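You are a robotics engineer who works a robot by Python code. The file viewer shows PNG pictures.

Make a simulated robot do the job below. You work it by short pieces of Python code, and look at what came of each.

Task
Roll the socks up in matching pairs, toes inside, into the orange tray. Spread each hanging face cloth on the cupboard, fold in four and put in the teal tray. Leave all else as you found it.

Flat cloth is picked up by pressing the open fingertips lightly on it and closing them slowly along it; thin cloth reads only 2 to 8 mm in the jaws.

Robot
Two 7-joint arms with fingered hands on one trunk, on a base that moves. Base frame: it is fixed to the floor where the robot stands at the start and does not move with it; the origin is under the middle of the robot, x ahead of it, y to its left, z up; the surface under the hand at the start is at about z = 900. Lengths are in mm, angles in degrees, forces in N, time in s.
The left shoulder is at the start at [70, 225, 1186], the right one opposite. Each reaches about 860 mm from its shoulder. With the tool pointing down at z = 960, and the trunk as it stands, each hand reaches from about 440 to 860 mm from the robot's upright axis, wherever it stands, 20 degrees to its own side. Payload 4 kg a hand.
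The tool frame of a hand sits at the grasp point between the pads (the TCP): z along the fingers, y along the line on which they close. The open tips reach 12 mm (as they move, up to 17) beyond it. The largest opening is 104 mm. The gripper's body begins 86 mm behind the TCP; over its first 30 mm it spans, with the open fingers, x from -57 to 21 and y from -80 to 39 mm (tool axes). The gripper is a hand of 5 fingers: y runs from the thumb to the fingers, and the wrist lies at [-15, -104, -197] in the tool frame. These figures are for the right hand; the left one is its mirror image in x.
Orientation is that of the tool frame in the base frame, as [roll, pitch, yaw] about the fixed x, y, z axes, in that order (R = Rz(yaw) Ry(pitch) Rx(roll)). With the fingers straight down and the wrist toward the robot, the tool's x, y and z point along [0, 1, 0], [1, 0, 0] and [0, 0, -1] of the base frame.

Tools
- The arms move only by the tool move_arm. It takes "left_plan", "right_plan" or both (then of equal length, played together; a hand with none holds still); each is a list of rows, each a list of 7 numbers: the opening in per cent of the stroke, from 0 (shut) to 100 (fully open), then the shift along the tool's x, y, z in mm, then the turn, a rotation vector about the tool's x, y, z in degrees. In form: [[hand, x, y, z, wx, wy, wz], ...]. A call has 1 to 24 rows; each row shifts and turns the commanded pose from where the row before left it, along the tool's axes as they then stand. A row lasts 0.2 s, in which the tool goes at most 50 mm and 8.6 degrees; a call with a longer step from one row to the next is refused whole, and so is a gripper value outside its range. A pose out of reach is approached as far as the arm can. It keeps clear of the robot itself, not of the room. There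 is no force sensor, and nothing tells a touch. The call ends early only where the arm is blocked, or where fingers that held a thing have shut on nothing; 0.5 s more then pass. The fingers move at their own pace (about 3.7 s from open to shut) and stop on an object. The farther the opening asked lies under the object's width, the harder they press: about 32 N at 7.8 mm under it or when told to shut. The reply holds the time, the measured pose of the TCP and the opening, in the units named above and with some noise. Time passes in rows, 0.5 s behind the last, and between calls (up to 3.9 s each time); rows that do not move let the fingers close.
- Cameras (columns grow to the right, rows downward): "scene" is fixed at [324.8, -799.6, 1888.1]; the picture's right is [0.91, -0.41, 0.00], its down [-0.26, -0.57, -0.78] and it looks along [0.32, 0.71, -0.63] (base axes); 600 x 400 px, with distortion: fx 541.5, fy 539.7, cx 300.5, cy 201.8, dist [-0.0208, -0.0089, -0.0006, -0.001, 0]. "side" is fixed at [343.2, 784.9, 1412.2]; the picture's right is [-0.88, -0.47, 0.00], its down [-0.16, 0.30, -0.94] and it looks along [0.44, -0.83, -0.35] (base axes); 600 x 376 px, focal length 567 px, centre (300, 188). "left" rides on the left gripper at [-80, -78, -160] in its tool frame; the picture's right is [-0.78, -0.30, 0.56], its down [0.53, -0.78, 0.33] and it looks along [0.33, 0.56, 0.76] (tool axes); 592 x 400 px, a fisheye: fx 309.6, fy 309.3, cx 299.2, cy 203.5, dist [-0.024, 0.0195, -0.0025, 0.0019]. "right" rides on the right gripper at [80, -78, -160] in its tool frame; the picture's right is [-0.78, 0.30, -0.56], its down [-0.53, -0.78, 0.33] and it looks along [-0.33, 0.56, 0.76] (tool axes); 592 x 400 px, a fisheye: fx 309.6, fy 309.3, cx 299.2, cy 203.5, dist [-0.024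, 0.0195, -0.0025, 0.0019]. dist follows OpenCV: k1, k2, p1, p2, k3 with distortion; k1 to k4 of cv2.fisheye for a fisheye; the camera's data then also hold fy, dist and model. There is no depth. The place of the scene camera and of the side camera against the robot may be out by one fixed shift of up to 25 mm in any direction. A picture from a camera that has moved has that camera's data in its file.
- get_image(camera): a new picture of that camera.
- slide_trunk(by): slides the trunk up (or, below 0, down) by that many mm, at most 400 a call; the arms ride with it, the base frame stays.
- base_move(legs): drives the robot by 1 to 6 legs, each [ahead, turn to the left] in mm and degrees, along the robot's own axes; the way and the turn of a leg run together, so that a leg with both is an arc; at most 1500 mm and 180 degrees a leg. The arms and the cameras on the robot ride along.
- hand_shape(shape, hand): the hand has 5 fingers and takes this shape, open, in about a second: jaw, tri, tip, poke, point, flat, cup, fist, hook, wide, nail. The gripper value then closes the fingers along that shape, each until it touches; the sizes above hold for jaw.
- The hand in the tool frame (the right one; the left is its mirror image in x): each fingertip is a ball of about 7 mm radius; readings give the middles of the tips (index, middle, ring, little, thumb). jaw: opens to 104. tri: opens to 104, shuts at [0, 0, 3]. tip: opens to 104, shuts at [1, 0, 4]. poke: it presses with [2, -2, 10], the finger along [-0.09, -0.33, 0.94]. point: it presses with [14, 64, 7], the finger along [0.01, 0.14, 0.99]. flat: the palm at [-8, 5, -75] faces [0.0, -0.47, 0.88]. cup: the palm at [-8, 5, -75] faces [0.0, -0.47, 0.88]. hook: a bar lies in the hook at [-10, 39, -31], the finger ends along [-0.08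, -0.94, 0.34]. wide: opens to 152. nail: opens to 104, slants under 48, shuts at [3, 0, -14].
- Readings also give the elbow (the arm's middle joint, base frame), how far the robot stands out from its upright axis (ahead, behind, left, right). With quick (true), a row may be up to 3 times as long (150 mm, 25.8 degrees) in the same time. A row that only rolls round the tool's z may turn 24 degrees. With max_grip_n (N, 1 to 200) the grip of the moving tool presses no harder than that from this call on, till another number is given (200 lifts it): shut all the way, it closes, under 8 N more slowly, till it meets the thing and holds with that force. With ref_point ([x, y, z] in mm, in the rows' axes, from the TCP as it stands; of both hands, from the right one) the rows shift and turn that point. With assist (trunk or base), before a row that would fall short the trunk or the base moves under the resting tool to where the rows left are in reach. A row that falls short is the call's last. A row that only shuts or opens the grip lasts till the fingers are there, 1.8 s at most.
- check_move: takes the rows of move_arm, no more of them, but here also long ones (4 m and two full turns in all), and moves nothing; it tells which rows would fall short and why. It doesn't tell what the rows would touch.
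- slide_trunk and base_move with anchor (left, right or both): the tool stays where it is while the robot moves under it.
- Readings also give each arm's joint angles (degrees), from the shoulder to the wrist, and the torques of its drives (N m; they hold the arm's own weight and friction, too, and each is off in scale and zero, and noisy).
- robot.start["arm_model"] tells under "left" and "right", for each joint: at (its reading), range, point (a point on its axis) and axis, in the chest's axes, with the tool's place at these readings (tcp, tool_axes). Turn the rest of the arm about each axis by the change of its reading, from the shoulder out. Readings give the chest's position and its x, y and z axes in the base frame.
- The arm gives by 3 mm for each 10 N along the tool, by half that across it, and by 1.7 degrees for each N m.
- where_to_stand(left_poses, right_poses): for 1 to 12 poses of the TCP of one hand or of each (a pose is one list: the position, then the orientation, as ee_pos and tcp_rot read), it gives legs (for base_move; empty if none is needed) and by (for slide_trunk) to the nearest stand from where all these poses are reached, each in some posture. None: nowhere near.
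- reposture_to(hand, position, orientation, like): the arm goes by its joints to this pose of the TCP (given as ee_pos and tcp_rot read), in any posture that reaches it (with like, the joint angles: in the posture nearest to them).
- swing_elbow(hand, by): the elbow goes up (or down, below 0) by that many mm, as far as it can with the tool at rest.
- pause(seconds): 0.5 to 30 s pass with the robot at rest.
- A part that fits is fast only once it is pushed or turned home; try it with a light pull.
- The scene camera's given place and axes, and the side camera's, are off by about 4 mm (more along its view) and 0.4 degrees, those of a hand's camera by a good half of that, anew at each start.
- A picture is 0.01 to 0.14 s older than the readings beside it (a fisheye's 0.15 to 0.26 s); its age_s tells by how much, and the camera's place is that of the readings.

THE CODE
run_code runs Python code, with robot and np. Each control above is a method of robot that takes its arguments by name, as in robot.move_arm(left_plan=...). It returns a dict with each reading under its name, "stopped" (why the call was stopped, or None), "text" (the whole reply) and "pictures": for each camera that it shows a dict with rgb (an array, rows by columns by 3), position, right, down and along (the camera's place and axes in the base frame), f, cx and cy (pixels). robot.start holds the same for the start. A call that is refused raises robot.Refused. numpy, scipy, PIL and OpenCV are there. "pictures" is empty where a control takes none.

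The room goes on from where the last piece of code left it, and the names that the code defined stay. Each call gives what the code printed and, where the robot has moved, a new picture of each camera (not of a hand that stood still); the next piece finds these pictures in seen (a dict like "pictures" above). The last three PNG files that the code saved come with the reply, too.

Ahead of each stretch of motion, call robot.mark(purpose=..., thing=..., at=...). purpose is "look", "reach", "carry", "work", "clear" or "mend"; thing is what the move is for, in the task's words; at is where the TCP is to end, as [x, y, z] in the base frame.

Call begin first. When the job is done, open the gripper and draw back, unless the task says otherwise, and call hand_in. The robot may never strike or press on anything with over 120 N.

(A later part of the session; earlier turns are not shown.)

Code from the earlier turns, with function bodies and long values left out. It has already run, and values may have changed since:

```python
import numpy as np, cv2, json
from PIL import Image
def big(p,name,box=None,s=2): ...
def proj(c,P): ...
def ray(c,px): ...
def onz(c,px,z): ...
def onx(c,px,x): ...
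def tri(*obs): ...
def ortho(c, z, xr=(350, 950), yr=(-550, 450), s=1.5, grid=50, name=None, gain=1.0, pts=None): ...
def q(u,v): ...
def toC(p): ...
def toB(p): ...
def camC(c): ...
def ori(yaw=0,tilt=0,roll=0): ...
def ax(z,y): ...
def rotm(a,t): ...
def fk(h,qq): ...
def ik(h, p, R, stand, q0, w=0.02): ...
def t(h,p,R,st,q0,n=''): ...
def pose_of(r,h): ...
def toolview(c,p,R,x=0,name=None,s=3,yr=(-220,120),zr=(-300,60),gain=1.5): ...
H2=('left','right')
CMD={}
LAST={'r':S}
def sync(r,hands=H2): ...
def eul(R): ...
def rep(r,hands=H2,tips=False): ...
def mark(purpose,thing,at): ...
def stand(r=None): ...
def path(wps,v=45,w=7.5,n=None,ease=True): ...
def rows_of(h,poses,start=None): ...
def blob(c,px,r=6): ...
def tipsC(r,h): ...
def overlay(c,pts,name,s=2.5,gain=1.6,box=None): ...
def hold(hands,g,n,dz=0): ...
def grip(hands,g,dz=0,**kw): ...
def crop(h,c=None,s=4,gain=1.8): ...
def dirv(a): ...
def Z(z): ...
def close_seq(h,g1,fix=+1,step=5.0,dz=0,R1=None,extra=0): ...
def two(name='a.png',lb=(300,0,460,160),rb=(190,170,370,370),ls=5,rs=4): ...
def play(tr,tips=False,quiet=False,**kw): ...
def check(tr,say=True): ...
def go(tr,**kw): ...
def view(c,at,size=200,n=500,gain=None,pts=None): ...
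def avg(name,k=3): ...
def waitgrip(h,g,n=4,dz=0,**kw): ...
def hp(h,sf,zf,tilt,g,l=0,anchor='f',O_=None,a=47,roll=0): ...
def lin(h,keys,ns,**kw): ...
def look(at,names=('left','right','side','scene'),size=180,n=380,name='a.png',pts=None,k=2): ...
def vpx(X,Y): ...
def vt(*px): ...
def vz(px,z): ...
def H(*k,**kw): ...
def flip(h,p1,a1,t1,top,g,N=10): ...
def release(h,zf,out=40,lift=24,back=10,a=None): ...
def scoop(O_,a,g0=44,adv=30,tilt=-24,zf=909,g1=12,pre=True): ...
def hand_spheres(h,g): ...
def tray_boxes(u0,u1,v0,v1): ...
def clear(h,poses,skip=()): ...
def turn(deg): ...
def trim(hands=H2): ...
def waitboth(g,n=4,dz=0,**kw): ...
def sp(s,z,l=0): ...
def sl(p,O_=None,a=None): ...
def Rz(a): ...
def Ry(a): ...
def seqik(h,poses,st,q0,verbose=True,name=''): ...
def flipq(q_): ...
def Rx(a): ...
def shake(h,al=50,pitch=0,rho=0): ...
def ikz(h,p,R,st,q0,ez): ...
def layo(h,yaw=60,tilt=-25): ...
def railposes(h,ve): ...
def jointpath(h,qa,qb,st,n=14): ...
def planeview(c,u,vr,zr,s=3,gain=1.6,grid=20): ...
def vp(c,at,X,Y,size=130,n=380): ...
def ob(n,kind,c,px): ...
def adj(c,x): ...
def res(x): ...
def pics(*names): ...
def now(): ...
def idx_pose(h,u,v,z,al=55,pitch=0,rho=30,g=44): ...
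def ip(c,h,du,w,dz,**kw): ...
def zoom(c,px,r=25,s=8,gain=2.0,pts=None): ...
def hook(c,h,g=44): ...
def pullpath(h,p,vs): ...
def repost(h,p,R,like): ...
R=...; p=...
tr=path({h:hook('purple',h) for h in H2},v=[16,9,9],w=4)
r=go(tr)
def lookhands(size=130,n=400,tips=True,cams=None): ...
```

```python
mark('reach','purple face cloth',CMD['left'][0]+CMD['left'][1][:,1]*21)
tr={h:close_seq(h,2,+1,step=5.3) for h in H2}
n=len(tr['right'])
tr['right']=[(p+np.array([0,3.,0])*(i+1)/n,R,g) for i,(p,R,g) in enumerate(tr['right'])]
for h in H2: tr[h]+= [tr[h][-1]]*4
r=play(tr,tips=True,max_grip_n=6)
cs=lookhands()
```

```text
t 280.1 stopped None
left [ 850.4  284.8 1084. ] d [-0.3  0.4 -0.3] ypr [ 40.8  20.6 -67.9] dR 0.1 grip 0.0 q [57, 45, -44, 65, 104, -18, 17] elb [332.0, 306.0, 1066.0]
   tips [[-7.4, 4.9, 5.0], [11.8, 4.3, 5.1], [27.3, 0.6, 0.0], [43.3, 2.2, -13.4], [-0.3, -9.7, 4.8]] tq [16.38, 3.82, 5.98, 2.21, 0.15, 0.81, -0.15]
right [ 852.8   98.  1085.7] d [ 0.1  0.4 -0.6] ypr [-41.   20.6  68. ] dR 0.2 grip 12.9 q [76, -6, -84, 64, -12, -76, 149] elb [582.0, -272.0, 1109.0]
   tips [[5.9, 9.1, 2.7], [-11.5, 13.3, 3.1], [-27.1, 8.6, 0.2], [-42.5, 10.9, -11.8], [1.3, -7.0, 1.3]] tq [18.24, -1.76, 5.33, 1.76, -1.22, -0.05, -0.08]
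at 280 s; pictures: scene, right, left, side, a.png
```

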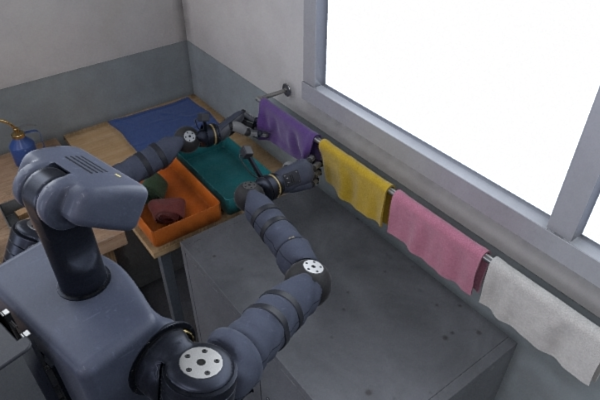

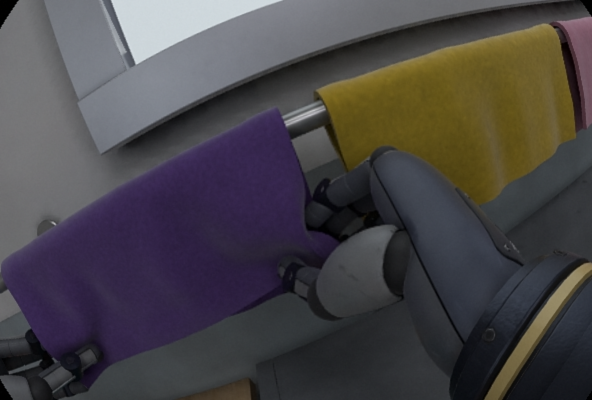

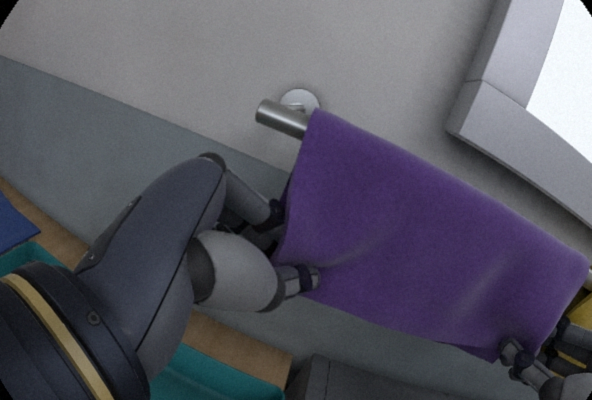

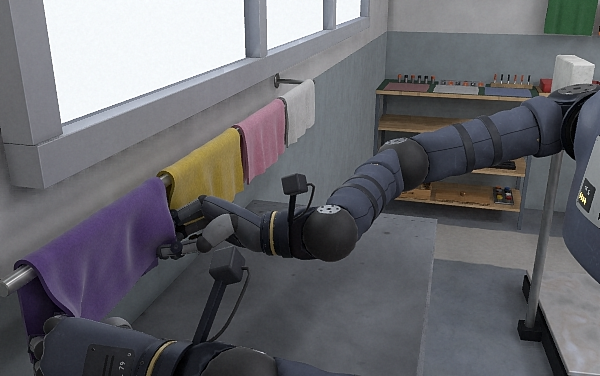

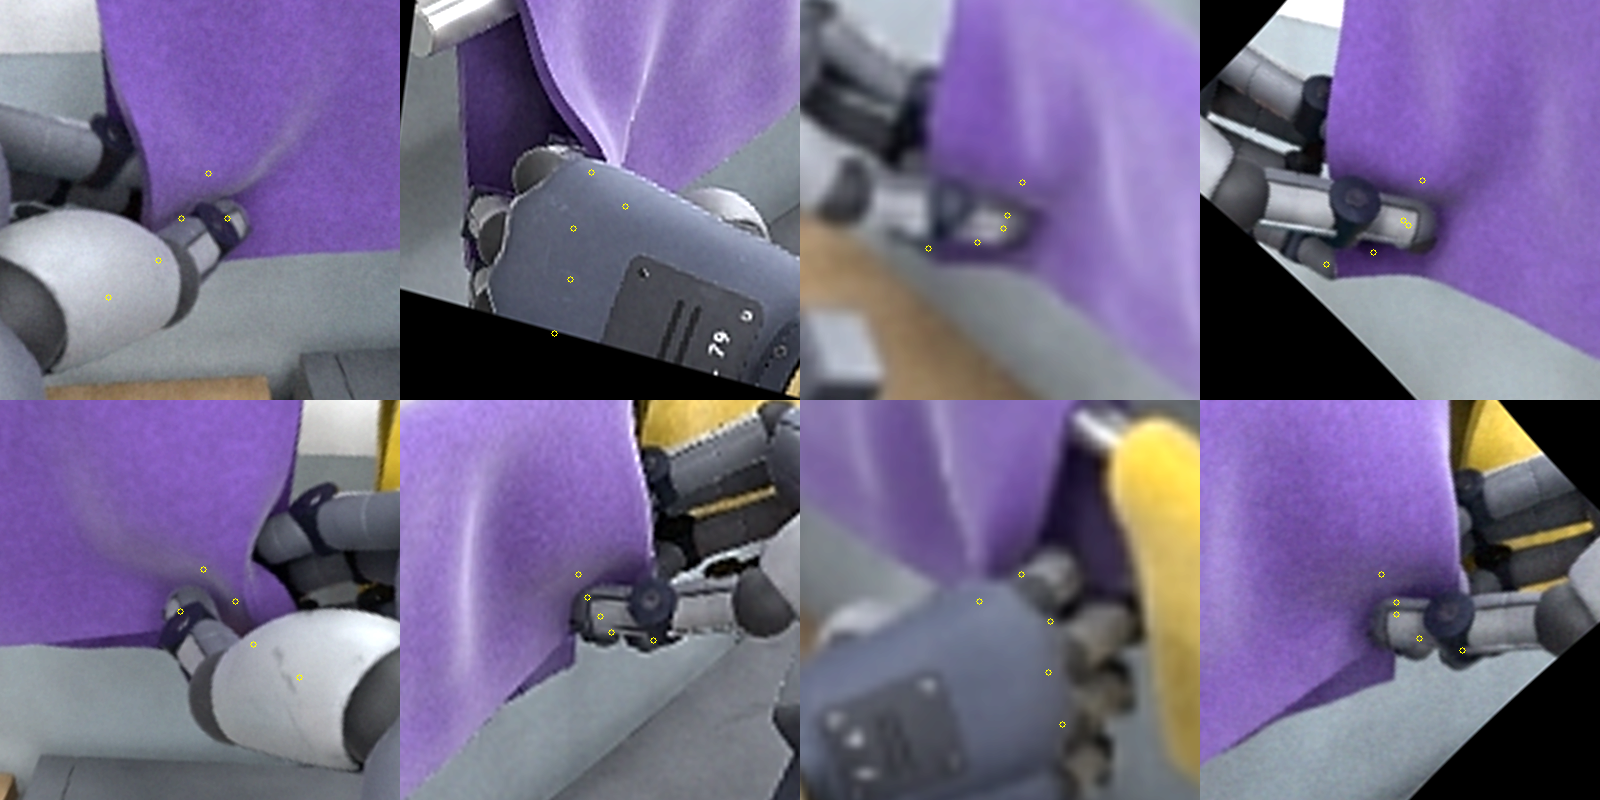

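```python
V0={h:CMD[h][0][1] for h in H2}
mark('carry','purple face cloth',(770,V0['left'],1125))
tr=path({h:[((815,V0[h],1095),shake(h,48,22,30),2),((770,V0[h],1125),shake(h,50,42,30),2)] for h in H2},v=20,w=6)
r=go(tr,tips=True)
cs=lookhands(size=200)
```

```text
t 282.7 stopped None
left [ 769.8  285.1 1124.2] d [-0.2  0.7 -0.8] ypr [ 42.2  -8.4 -40.7] dR 0.2 grip 0.0 q [86, 54, -67, 75, 81, -62, 64] elb [319.0, 337.0, 1181.0]
   tips [[-7.5, 3.7, 5.6], [11.8, 4.3, 5.1], [27.3, 0.6, 0.0], [43.3, 2.2, -13.4], [0.9, -9.9, 3.8]] tq [14.81, -0.96, 6.9, -0.07, -0.09, 0.88, -0.28]
right [ 769.9   97.8 1125.1] d [-0.1  0.1  0.1] ypr [-41.9  -8.3  40.5] dR 0.2 grip 8.5 q [97, -8, -82, 64, 47, -92, 142] elb [582.0, -256.0, 1229.0]
   tips [[6.1, 9.2, 3.4], [-10.4, 9.8, 3.7], [-27.6, 6.2, 0.1], [-42.7, 7.5, -12.1], [-0.3, -7.4, 0.2]] tq [18.03, 1.17, 5.47, -0.3, -1.01, 0.08, -0.11]
at 283 s; pictures: scene, right, left, side, a.png
```

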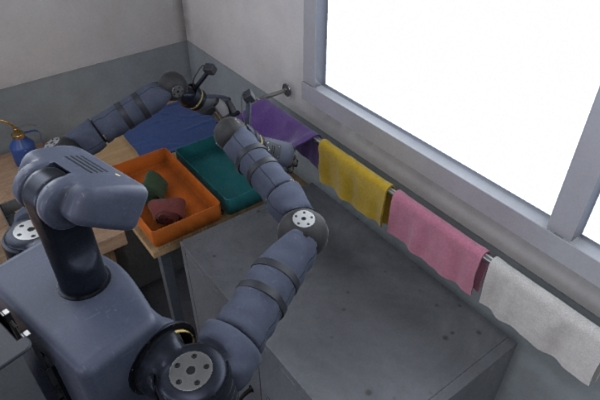

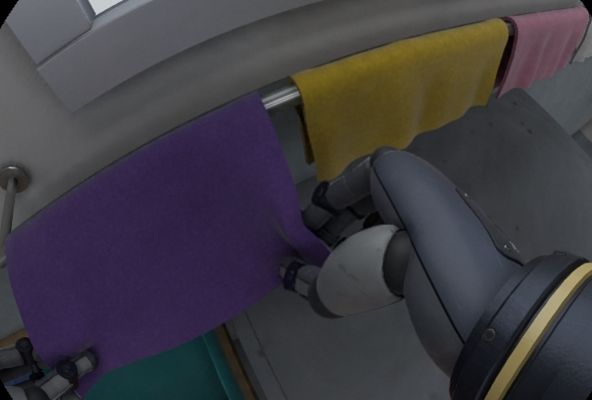

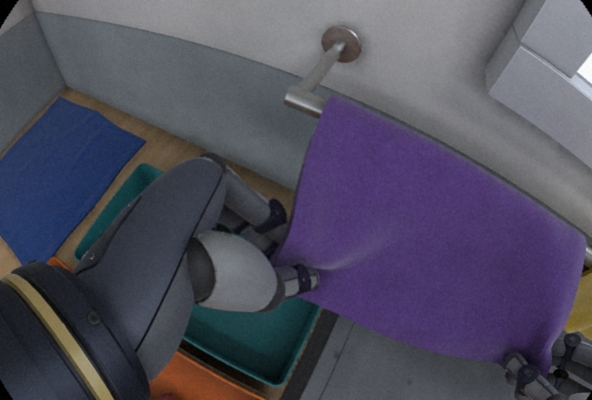

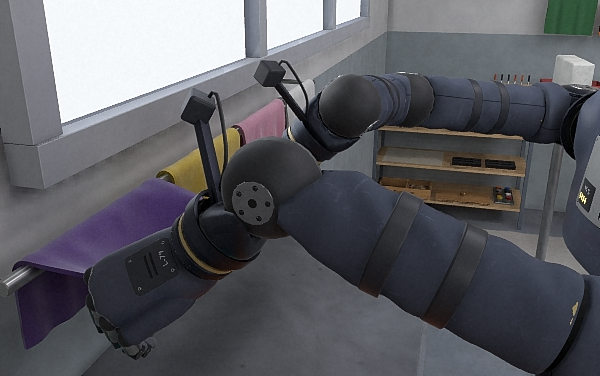

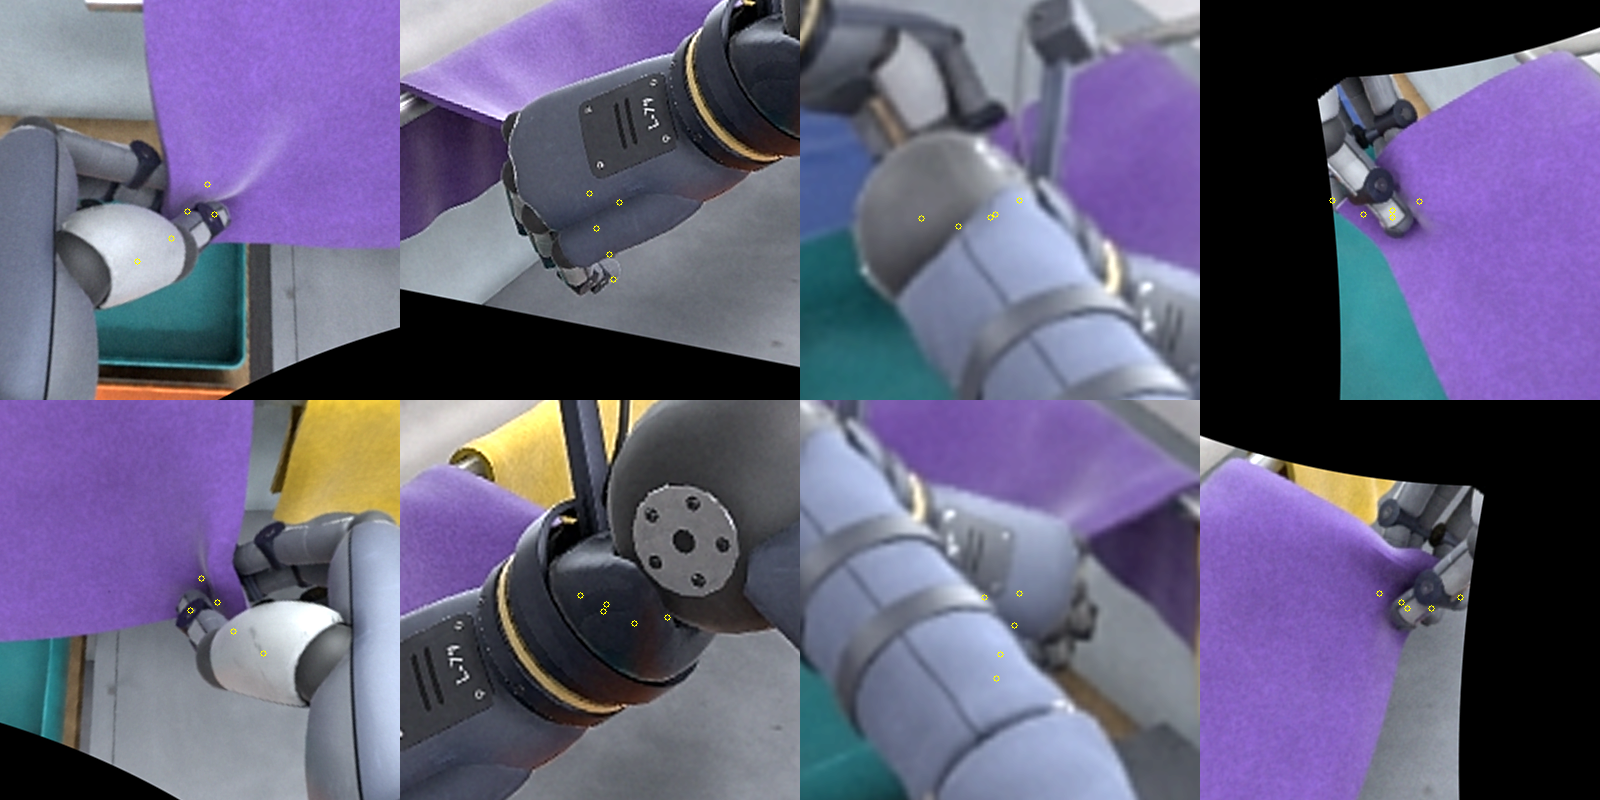

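```python
dv=V0['left']-V0['right'];vc=-60
VS={'left':vc+dv/2+1.5,'right':vc-dv/2-1.5}
mark('carry','purple face cloth',(770,VS['left'],1150))
wp={h:[((700,V0[h],1165),shake(h,52,52,30),2),((632,V0[h]-8,1188),shake(h,52,52,30),2),((680,V0[h]*.5+VS[h]*.5,1185),shake(h,52,58,30),2),((765,VS[h],1150),shake(h,55,64,30),2)] for h in H2}
tr=path(wp,v=[22,20,30,30],w=6)
lay={h:[((770,VS[h],1128),shake(h,55,66,30),2),((680,VS[h],1020),shake(h,55,80,30),2),((570,VS[h],922),shake(h,55,90,30),2)] for h in H2}
print(check(path({h:wp[h]+lay[h] for h in H2})))
r=go(tr,tips=True)
cs,row=look((765,vc,1040),size=400,n=450)
```

```text
20 rows: every row is in reach
True
t 287.1 stopped None
left [ 764.8   35.  1149.4] d [-0.2  0.1 -0.6] ypr [ 49.1 -19.9 -23.7] dR 0.4 grip 0.0 q [99, 27, -75, 80, 76, -91, 98] elb [435.0, 239.0, 1239.0]
   tips [[-6.3, 3.5, 4.4], [11.8, 4.3, 5.1], [27.3, 0.6, 0.0], [43.3, 2.2, -13.4], [2.7, -9.8, 4.2]] tq [17.02, -0.74, 6.54, -1.44, -0.67, 0.24, -0.24]
right [ 765.4 -154.6 1149.6] d [ 0.4  0.3 -0.4] ypr [-49.  -19.7  23.8] dR 0.2 grip 8.5 q [112, 31, -91, 94, 83, -94, 136] elb [588.0, -482.0, 1296.0]
   tips [[6.1, 9.2, 3.4], [-10.4, 9.8, 3.7], [-27.6, 6.2, 0.1], [-42.7, 7.5, -12.1], [-0.3, -7.4, 0.2]] tq [16.26, -0.34, 6.04, -1.66, -0.75, -0.22, -0.01]
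at 288 s; pictures: scene, right, left, side, a.png
```

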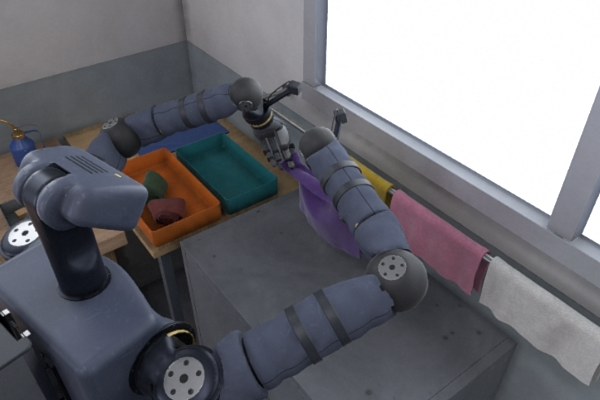

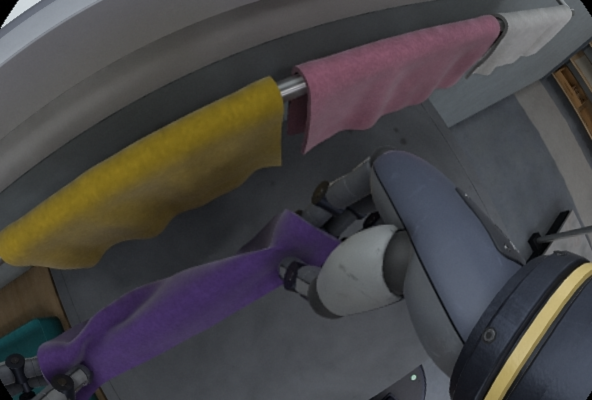

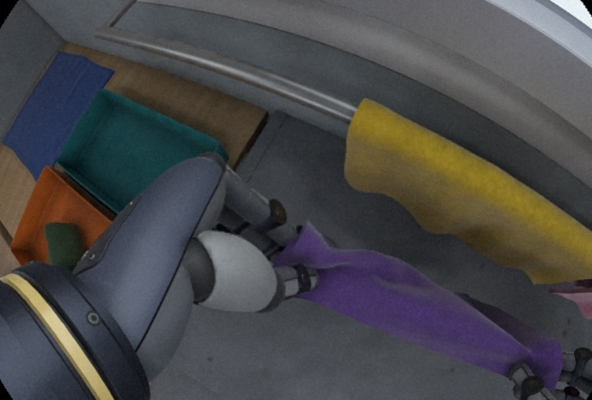

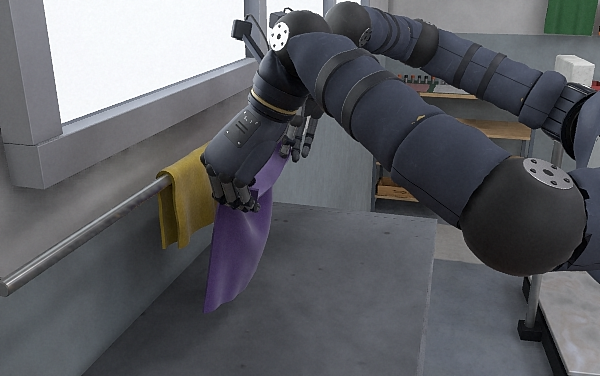

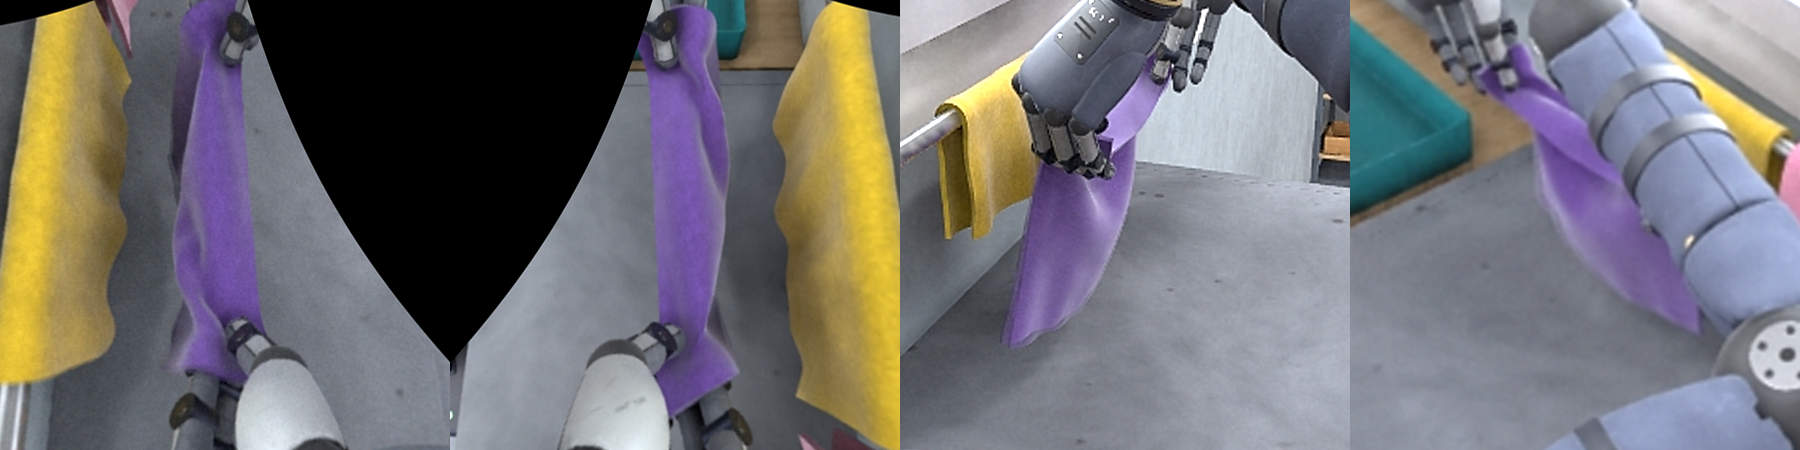

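```python
mark('carry','purple face cloth',(565,VS['left'],918))
lay={h:[((752,VS[h],1103),shake(h,55,68,30),2),((665,VS[h],1005),shake(h,55,80,30),2),((590,VS[h],932),shake(h,55,89,30),2),((565,VS[h],918),shake(h,55,90,30),2)] for h in H2}
tr=path(lay,v=[22,26,22,12],w=6)
print({h:clear(h,tr[h]) for h in H2})
r=go(tr,tips=True)
def omap(xr=(480,860),yr=(-260,140),z=904,s=1.2,names=('left','right','side','scene'),name='a.png',k=2,gain=1.5,pts=None):
    cs={m:avg(m,k) for m in names}
    ims=[ortho(cs[m],z,xr,yr,s,50,None,gain,pts) for m in names]
    im=np.hstack(ims) if len(ims)<4 or s<1.21 else np.vstack([np.hstack(ims[:2]),np.hstack(ims[2:])])
    Image.fromarray(im).save(name);return cs
cs=omap()
```

```text
{'left': {'cup': (1.6, 15, 0)}, 'right': {'cup': (1.6, 15, 0)}}
t 292.3 stopped None
left [564.3  34.9 917.6] d [-0.7  0.1 -0.4] ypr [ 60.3 -35.    0.1] dR 0.2 grip 0.0 q [78, 44, -84, 112, 79, -92, 114] elb [366.0, 304.0, 1136.0]
   tips [[-7.1, 3.4, 3.9], [11.8, 4.3, 5.1], [27.3, 0.6, 0.0], [43.3, 2.2, -13.4], [2.7, -9.8, 4.2]] tq [13.34, 0.24, 6.45, -0.9, -0.2, -0.19, -0.23]
right [ 564.7 -154.6  918.2] d [-0.3  0.3  0.2] ypr [-59.8 -34.9   0.2] dR 0.2 grip 8.5 q [90, 34, -99, 120, 84, -84, 161] elb [605.0, -491.0, 1185.0]
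   tips [[6.1, 9.2, 3.4], [-10.4, 9.8, 3.7], [-27.6, 6.2, 0.1], [-42.7, 7.5, -12.1], [-0.3, -7.4, 0.2]] tq [13.56, 0.37, 5.58, 0.5, -0.04, -0.34, -0.01]
at 292 s; pictures: scene, right, left, side, a.png
```

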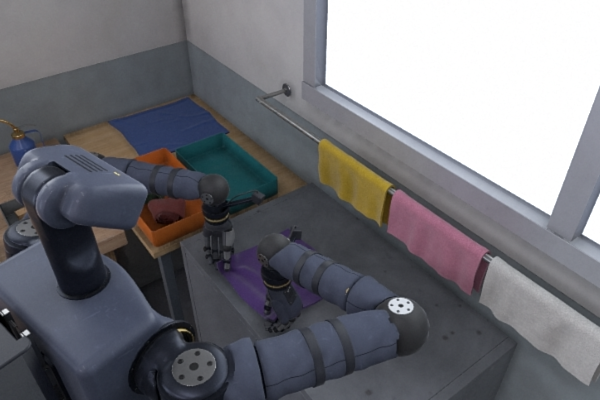

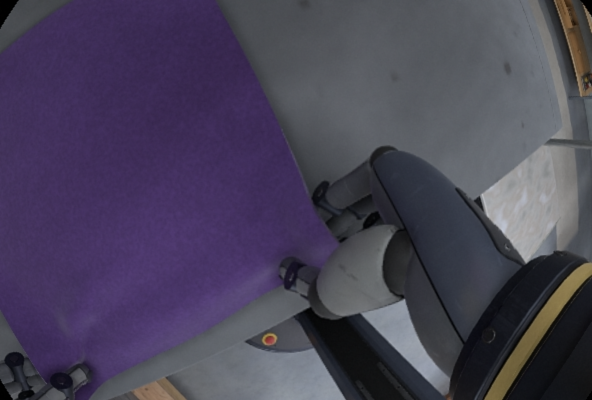

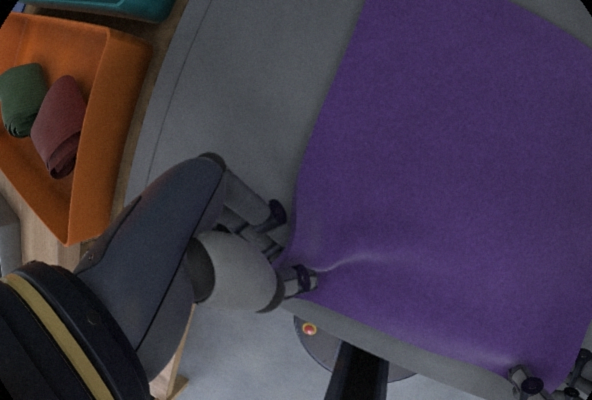

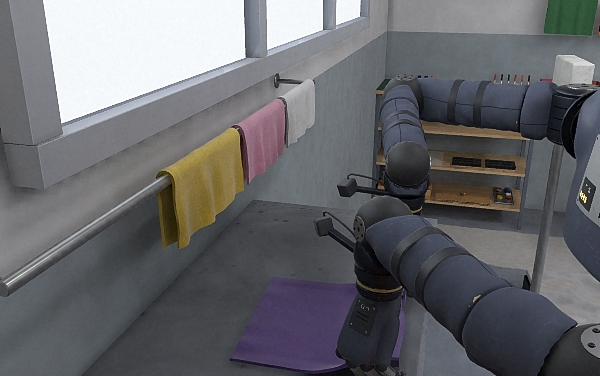

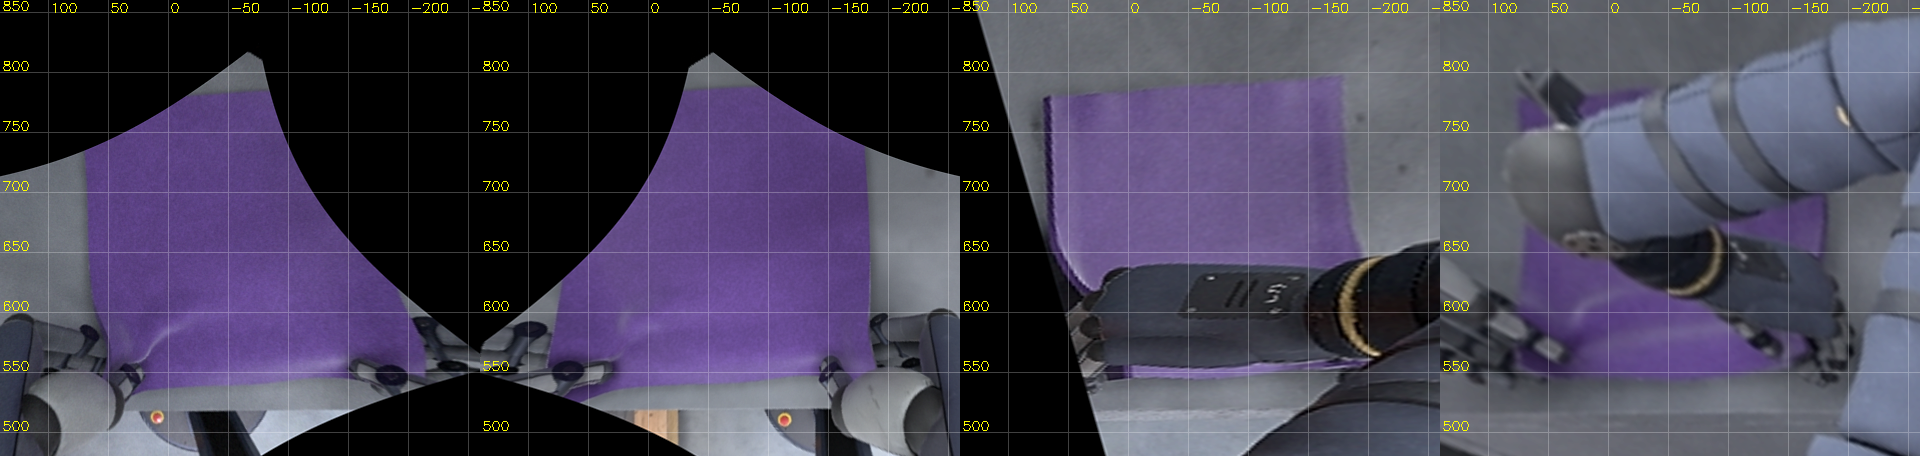

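```python
SG={'left':1,'right':-1}
def relside(h):
    p,R,g=CMD[h];f=p+R@np.array([0,7,3.5]);out=[]
    s=SG[h]
    for dvv,du,dz,gg in [(1,0,0,9),(4,1,0,15),(12,3,0,20),(24,6,0,26),(36,9,1,31),(46,14,8,36)]:
        ff=f+np.array([du,s*dvv,dz]);out.append((ff-R@np.array([0,gg/2+7,3.5]),R,gg))
    return out
def mido(h,yaw=14,roll=4,tilt=0,base=0): return ori(base-SG[h]*yaw,tilt,-SG[h]*roll)
for h in H2: print(h,(mido(h)@np.array([-80*SG[h],-78,-160])).round(),[a[0].round().tolist() for a in relside(h)])
M={'left':np.array([657,66-22,0.]),'right':np.array([671,-180+22,0.])}
save=dict(CMD)
for yaw,roll in [(14,4),(10,3),(8,2),(5,2)]:
    t1={h:relside(h) for h in H2}
    for h in H2: CMD[h]=t1[h][-1]
    t2=path({h:[((610,M[h][1]+SG[h]*25,965),ori(SG[h]*25,-18),50),(M[h]+Z(955),mido(h,yaw,roll),50),(M[h]+Z(915),mido(h,yaw,roll),50),(M[h]+Z(1045),mido(h,yaw,roll),2),(M[h]+Z(920)+np.array([-60,0,0]),mido(h,yaw,roll,25),2)] for h in H2})
    CMD.update(save)
    print(yaw,roll,check({h:t1[h]+t2[h] for h in H2}))
```

```text
left [-92. -48. 165.] [[563.0, 33.0, 921.0], [563.0, 34.0, 922.0], [564.0, 40.0, 924.0], [566.0, 50.0, 925.0], [568.0, 60.0, 928.0], [572.0, 68.0, 936.0]]
right [-92.  48. 165.] [[563.0, -153.0, 921.0], [563.0, -154.0, 922.0], [564.0, -160.0, 924.0], [566.0, -170.0, 925.0], [568.0, -180.0, 928.0], [572.0, -188.0, 936.0]]
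32 rows: every row is in reach
14 4 True
31 rows: every row is in reach
10 3 True
31 rows: every row is in reach
8 2 True
30 rows: every row is in reach
5 2 True
at 292 s; pictures: scene, side
```

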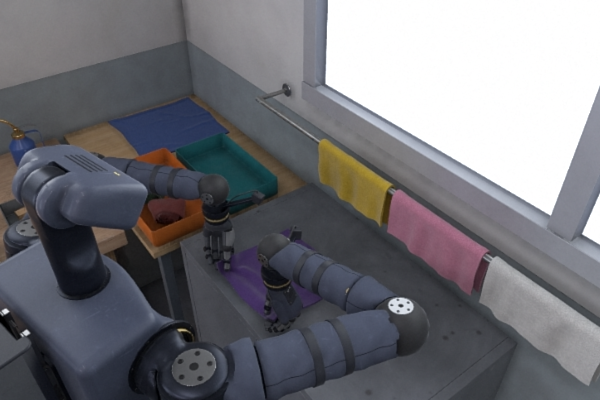

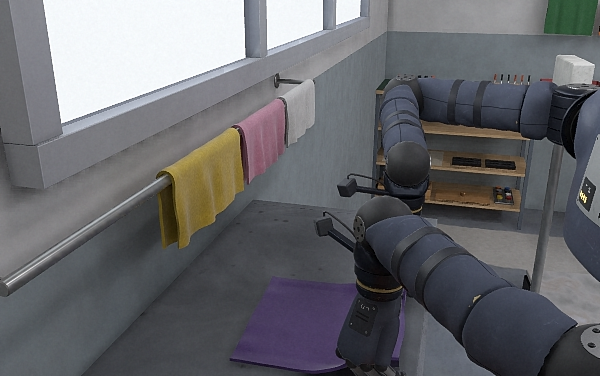

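```python
def camsep(tr):
    d=[np.linalg.norm((a[0]+a[1]@np.array([-80,-78,-160]))-(b[0]+b[1]@np.array([80,-78,-160]))) for a,b in zip(tr['left'],tr['right'])]
    return round(min(d)),int(np.argmin(d))
def chain(*parts):
    """parts: functions returning {hand:[poses]} evaluated one after the other from CMD"""
    save=dict(CMD);out={}
    for f in parts:
        t=f()
        for h in t: out.setdefault(h,[]).extend(t[h]);CMD[h]=t[h][-1]
    CMD.update(save);return out
t1={h:relside(h) for h in H2}
tr=chain(lambda:t1,lambda:path({h:[((600,M[h][1]+SG[h]*42,970),ori(SG[h]*28,-20),50),(M[h]+np.array([0,SG[h]*6,975]),mido(h,8,2),50)] for h in H2},w=8))
print(camsep(tr),{h:clear(h,tr[h]) for h in H2})
assert camsep(tr)[0]>65
mark('clear','purple face cloth',t1['left'][-1][0])
r=go(t1,quiet=True)
mark('reach','purple face cloth',tr['left'][-1][0])
r=go({h:tr[h][6:] for h in H2})
cs=omap()
```

```text
(89, 15) {'left': {'cup': (2.2, 0, 0)}, 'right': {'cup': (2.2, 0, 0)}}
t 296.9 stopped None
left [656.2  50.2 974.4] d [-0.8  0.2 -0.6] ypr [-8.  -0.  -2.1] dR 0.1 grip 48.8 q [83, 48, -84, 114, 60, -65, 50] elb [350.0, 319.0, 1159.0]
right [ 670.8 -163.2  975.1] d [-0.2  0.8  0.1] ypr [8.3 0.1 1.9] dR 0.3 grip 47.4 q [102, 35, -106, 122, 56, -79, 99] elb [597.0, -502.0, 1238.0]
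at 297 s; pictures: scene, right, left, side, a.png
```

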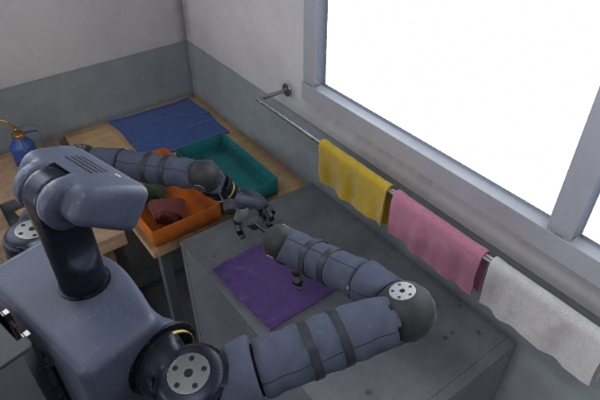

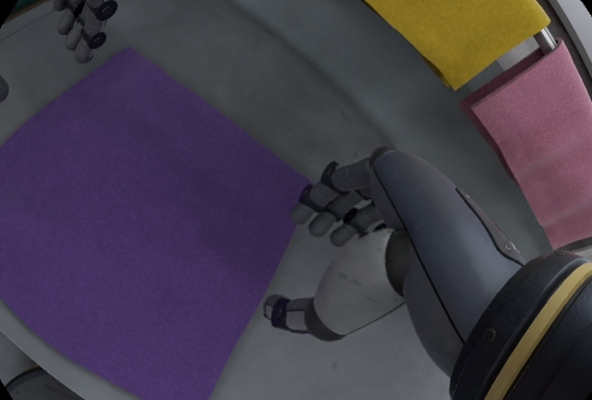

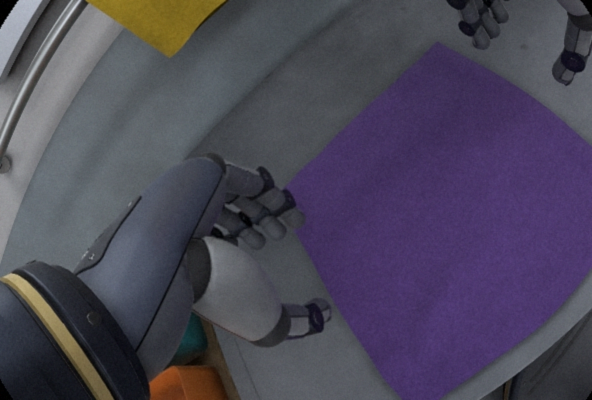

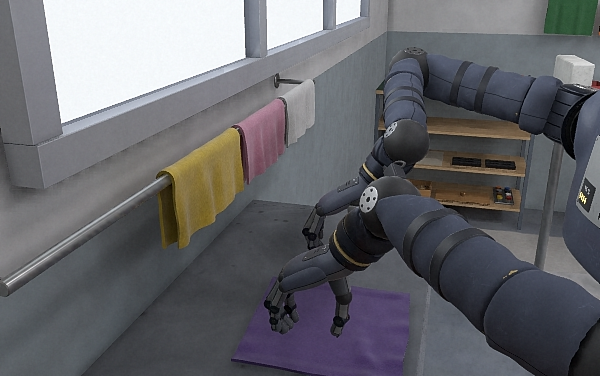

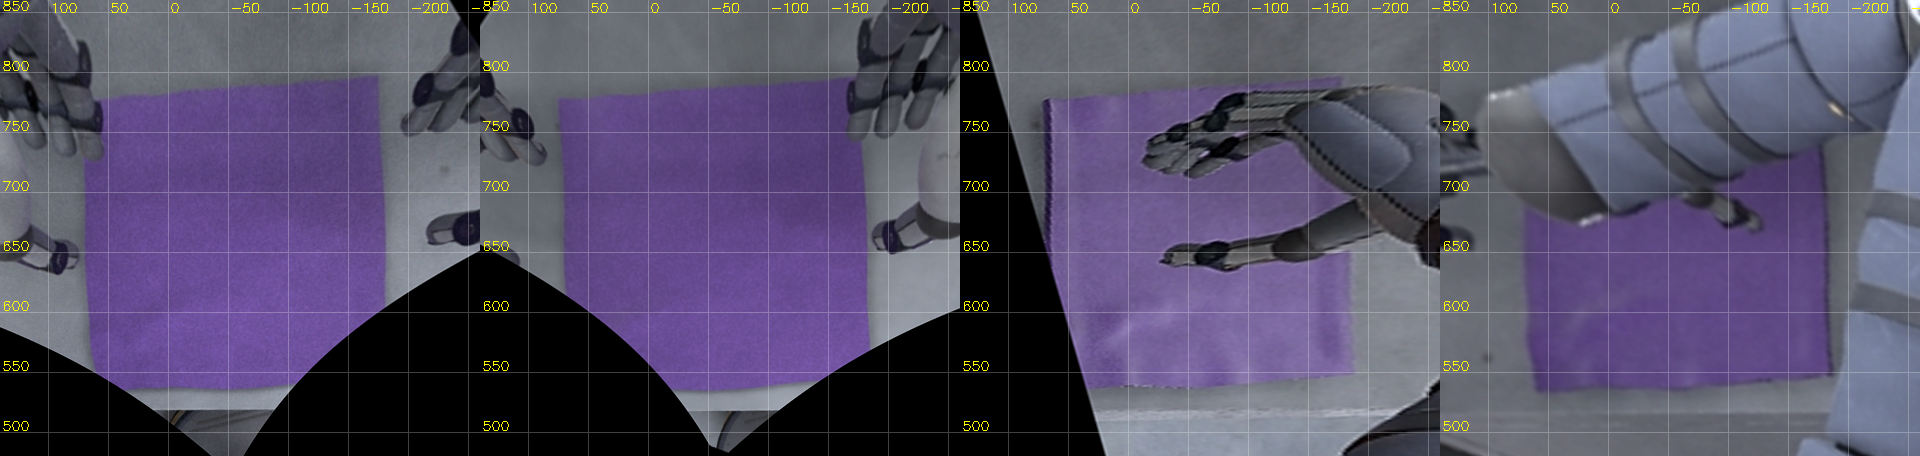

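```python
M={'left':np.array([657.5,46,0.]),'right':np.array([670.5,-158,0.])}
mark('reach','purple face cloth',M['left']+Z(914))
tr=path({h:[(M[h]+Z(926),mido(h,8,2),50),(M[h]+Z(914),mido(h,8,2),50)] for h in H2},v=[22,6])
r=go(tr,tips=True)
tr={h:close_seq(h,2,0,step=5.3) for h in H2}
for h in H2: tr[h]+=[(tr[h][-1][0]+Z(.4*i),tr[h][-1][1],2) for i in range(1,4)]
r=play(tr,tips=True,max_grip_n=6)
cs=lookhands(size=160,tips=False)
```

```text
t 298.5 stopped None
left [656.9  45.8 914.9] d [-0.6 -0.2  0.9] ypr [-7.9  0.2 -2.2] dR 0.3 grip 49.6 q [76, 47, -87, 113, 51, -61, 53] elb [350.0, 314.0, 1129.0]
   tips [[-6.4, 33.2, 4.1], [11.2, 32.2, 4.5], [28.5, 31.2, 0.0], [42.0, 34.7, -12.0], [0.0, -32.9, 2.7]] tq [12.58, 0.57, 5.81, 0.22, -0.34, 0.1, -0.2]
right [ 671.1 -157.5  914.9] d [0.6 0.5 0.9] ypr [8.2 0.3 1.9] dR 0.4 grip 47.7 q [95, 33, -110, 119, 46, -76, 104] elb [605.0, -488.0, 1205.0]
   tips [[6.4, 31.1, 4.3], [-11.9, 32.4, 3.8], [-28.5, 32.1, 0.3], [-42.6, 35.1, -12.1], [-0.5, -33.3, 2.6]] tq [13.74, -0.03, 5.12, 0.38, -0.5, -0.16, -0.03]
t 301.8 stopped None
left [656.9  45.7 915.4] d [-0.6 -0.3  0.2] ypr [-8.  -0.  -2.2] dR 0.2 grip 14.8 q [76, 47, -86, 113, 52, -61, 52] elb [350.0, 314.0, 1129.0]
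   tips [[-6.7, 11.2, 3.1], [10.8, 14.0, 3.3], [26.8, 11.3, 0.1], [42.1, 11.8, -11.8], [-1.5, -7.5, 0.8]] tq [13.61, 0.06, 6.88, -0.04, -0.47, 0.28, -0.24]
right [ 670.7 -157.8  915.5] d [0.2 0.2 0.3] ypr [8.2 0.2 1.9] dR 0.3 grip 21.8 q [95, 33, -110, 120, 47, -76, 104] elb [605.0, -488.0, 1205.0]
   tips [[6.8, 15.1, 3.5], [-11.7, 16.5, 3.1], [-28.0, 14.1, -0.5], [-42.4, 16.6, -11.2], [1.1, -10.2, 1.0]] tq [14.36, 0.87, 5.65, 0.44, -0.61, -0.22, -0.06]
at 302 s; pictures: scene, right, left, side, a.png
```

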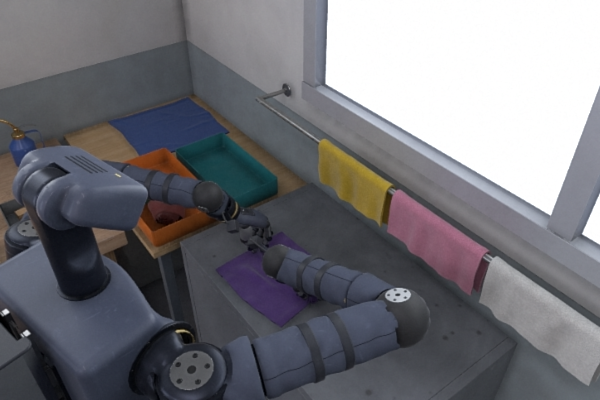

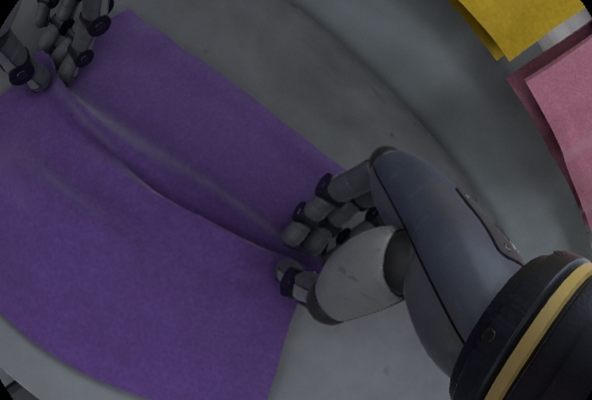

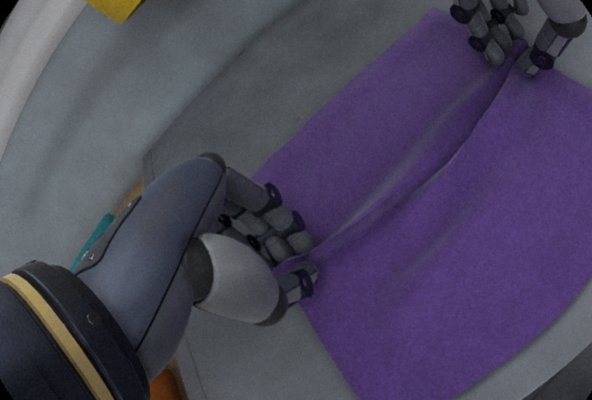

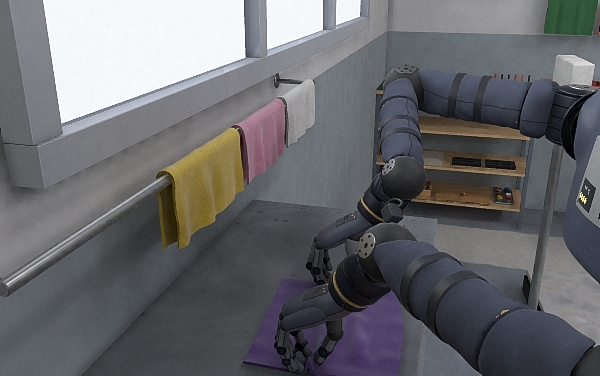

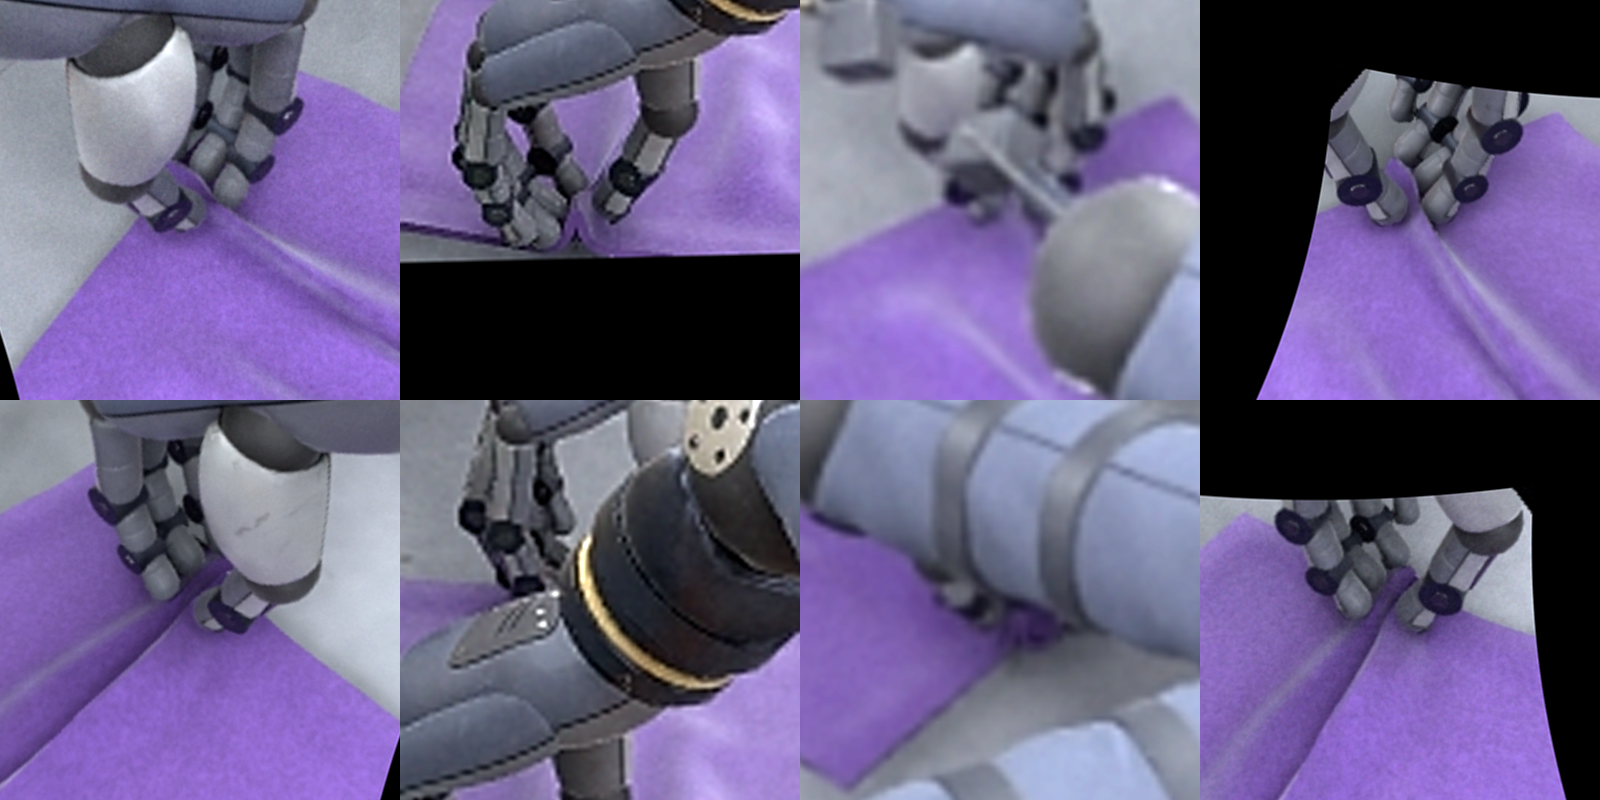

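```python
mark('work','purple face cloth',M['left']+Z(1045))
tr={h:[(CMD[h][0]+Z(z),CMD[h][1],2) for z in (0.3,0.6,1,2,5,11,20,32)] for h in H2}
r=play(tr,tips=True)
cs=lookhands(size=200,tips=False)
```

```text
t 304.4 stopped stopped in row 8 (right hand): the held thing left the tool; the commanded pose is now the measured one
left [657.   46.2 947. ] d [-0.5  0.2 -0.2] ypr [-7.9  0.1 -2.2] dR 0.2 grip 10.7 q [80, 47, -86, 114, 56, -63, 52] elb [352.0, 317.0, 1146.0]
   tips [[-6.7, 11.2, 3.1], [11.4, 11.5, 3.0], [26.4, 6.9, 0.0], [41.9, 10.0, -12.4], [-1.0, -7.3, 0.9]] tq [13.54, -0.61, 6.74, -0.15, -0.52, 0.43, -0.21]
right [ 670.3 -157.9  947.5] d [-0.2  0.1  0.3] ypr [8.2 0.1 2. ] dR 0.2 grip 3.0 q [98, 34, -107, 121, 51, -78, 102] elb [603.0, -493.0, 1222.0]
   tips [[6.1, 7.1, 3.9], [-11.8, 9.6, 4.3], [-27.6, 4.1, -0.1], [-42.8, 6.3, -13.6], [-0.3, -9.2, 2.7]] tq [14.95, -0.31, 6.12, 0.08, -0.7, -0.26, 0.01]
[]
Traceback (most recent call last):
  File "code100", line 4, in <module>
    r=play(tr,tips=True)
  File "code25", line 12, in play
    raise RuntimeError('stopped: %s %s'%(r['stopped'],msg))
RuntimeError: stopped: stopped in row 8 (right hand): the held thing left the tool; the commanded pose is now the measured one []
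at 304 s; pictures: scene, right, left, side
```

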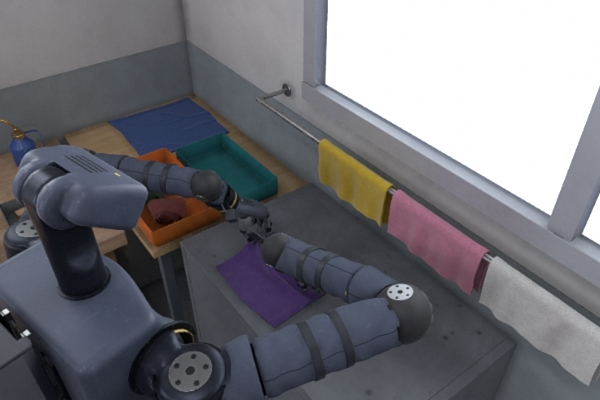

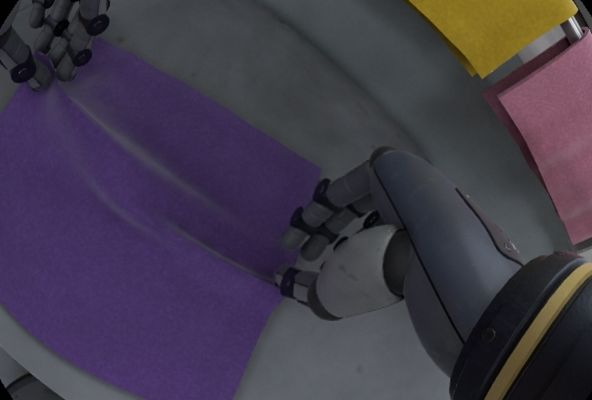

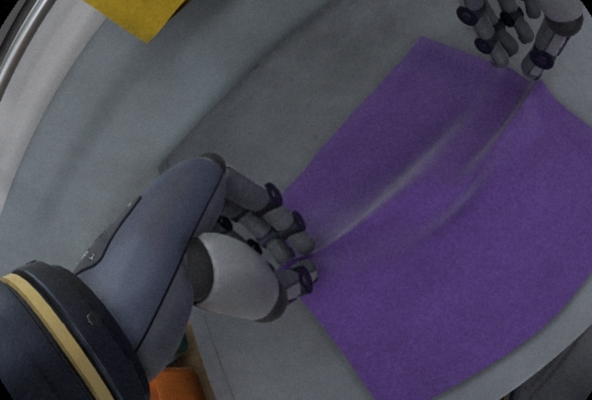

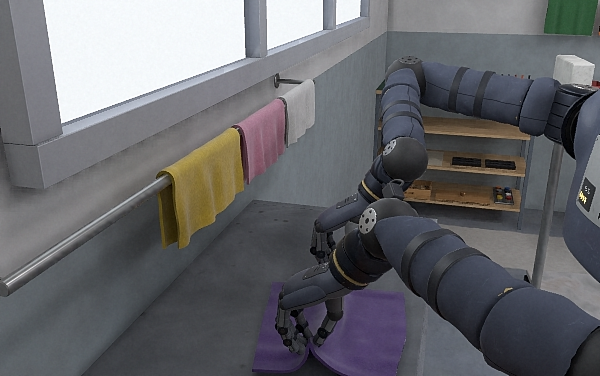

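```python
CMD['left']=(CMD['left'][0],CMD['left'][1],2)
cs=omap()
Image.fromarray(np.hstack([view(cs[m],(668,-160,920),200,480) for m in ('left','right','side','scene')])).save('b.png')
```

```text
at 304 s; pictures: a.png, b.png
```

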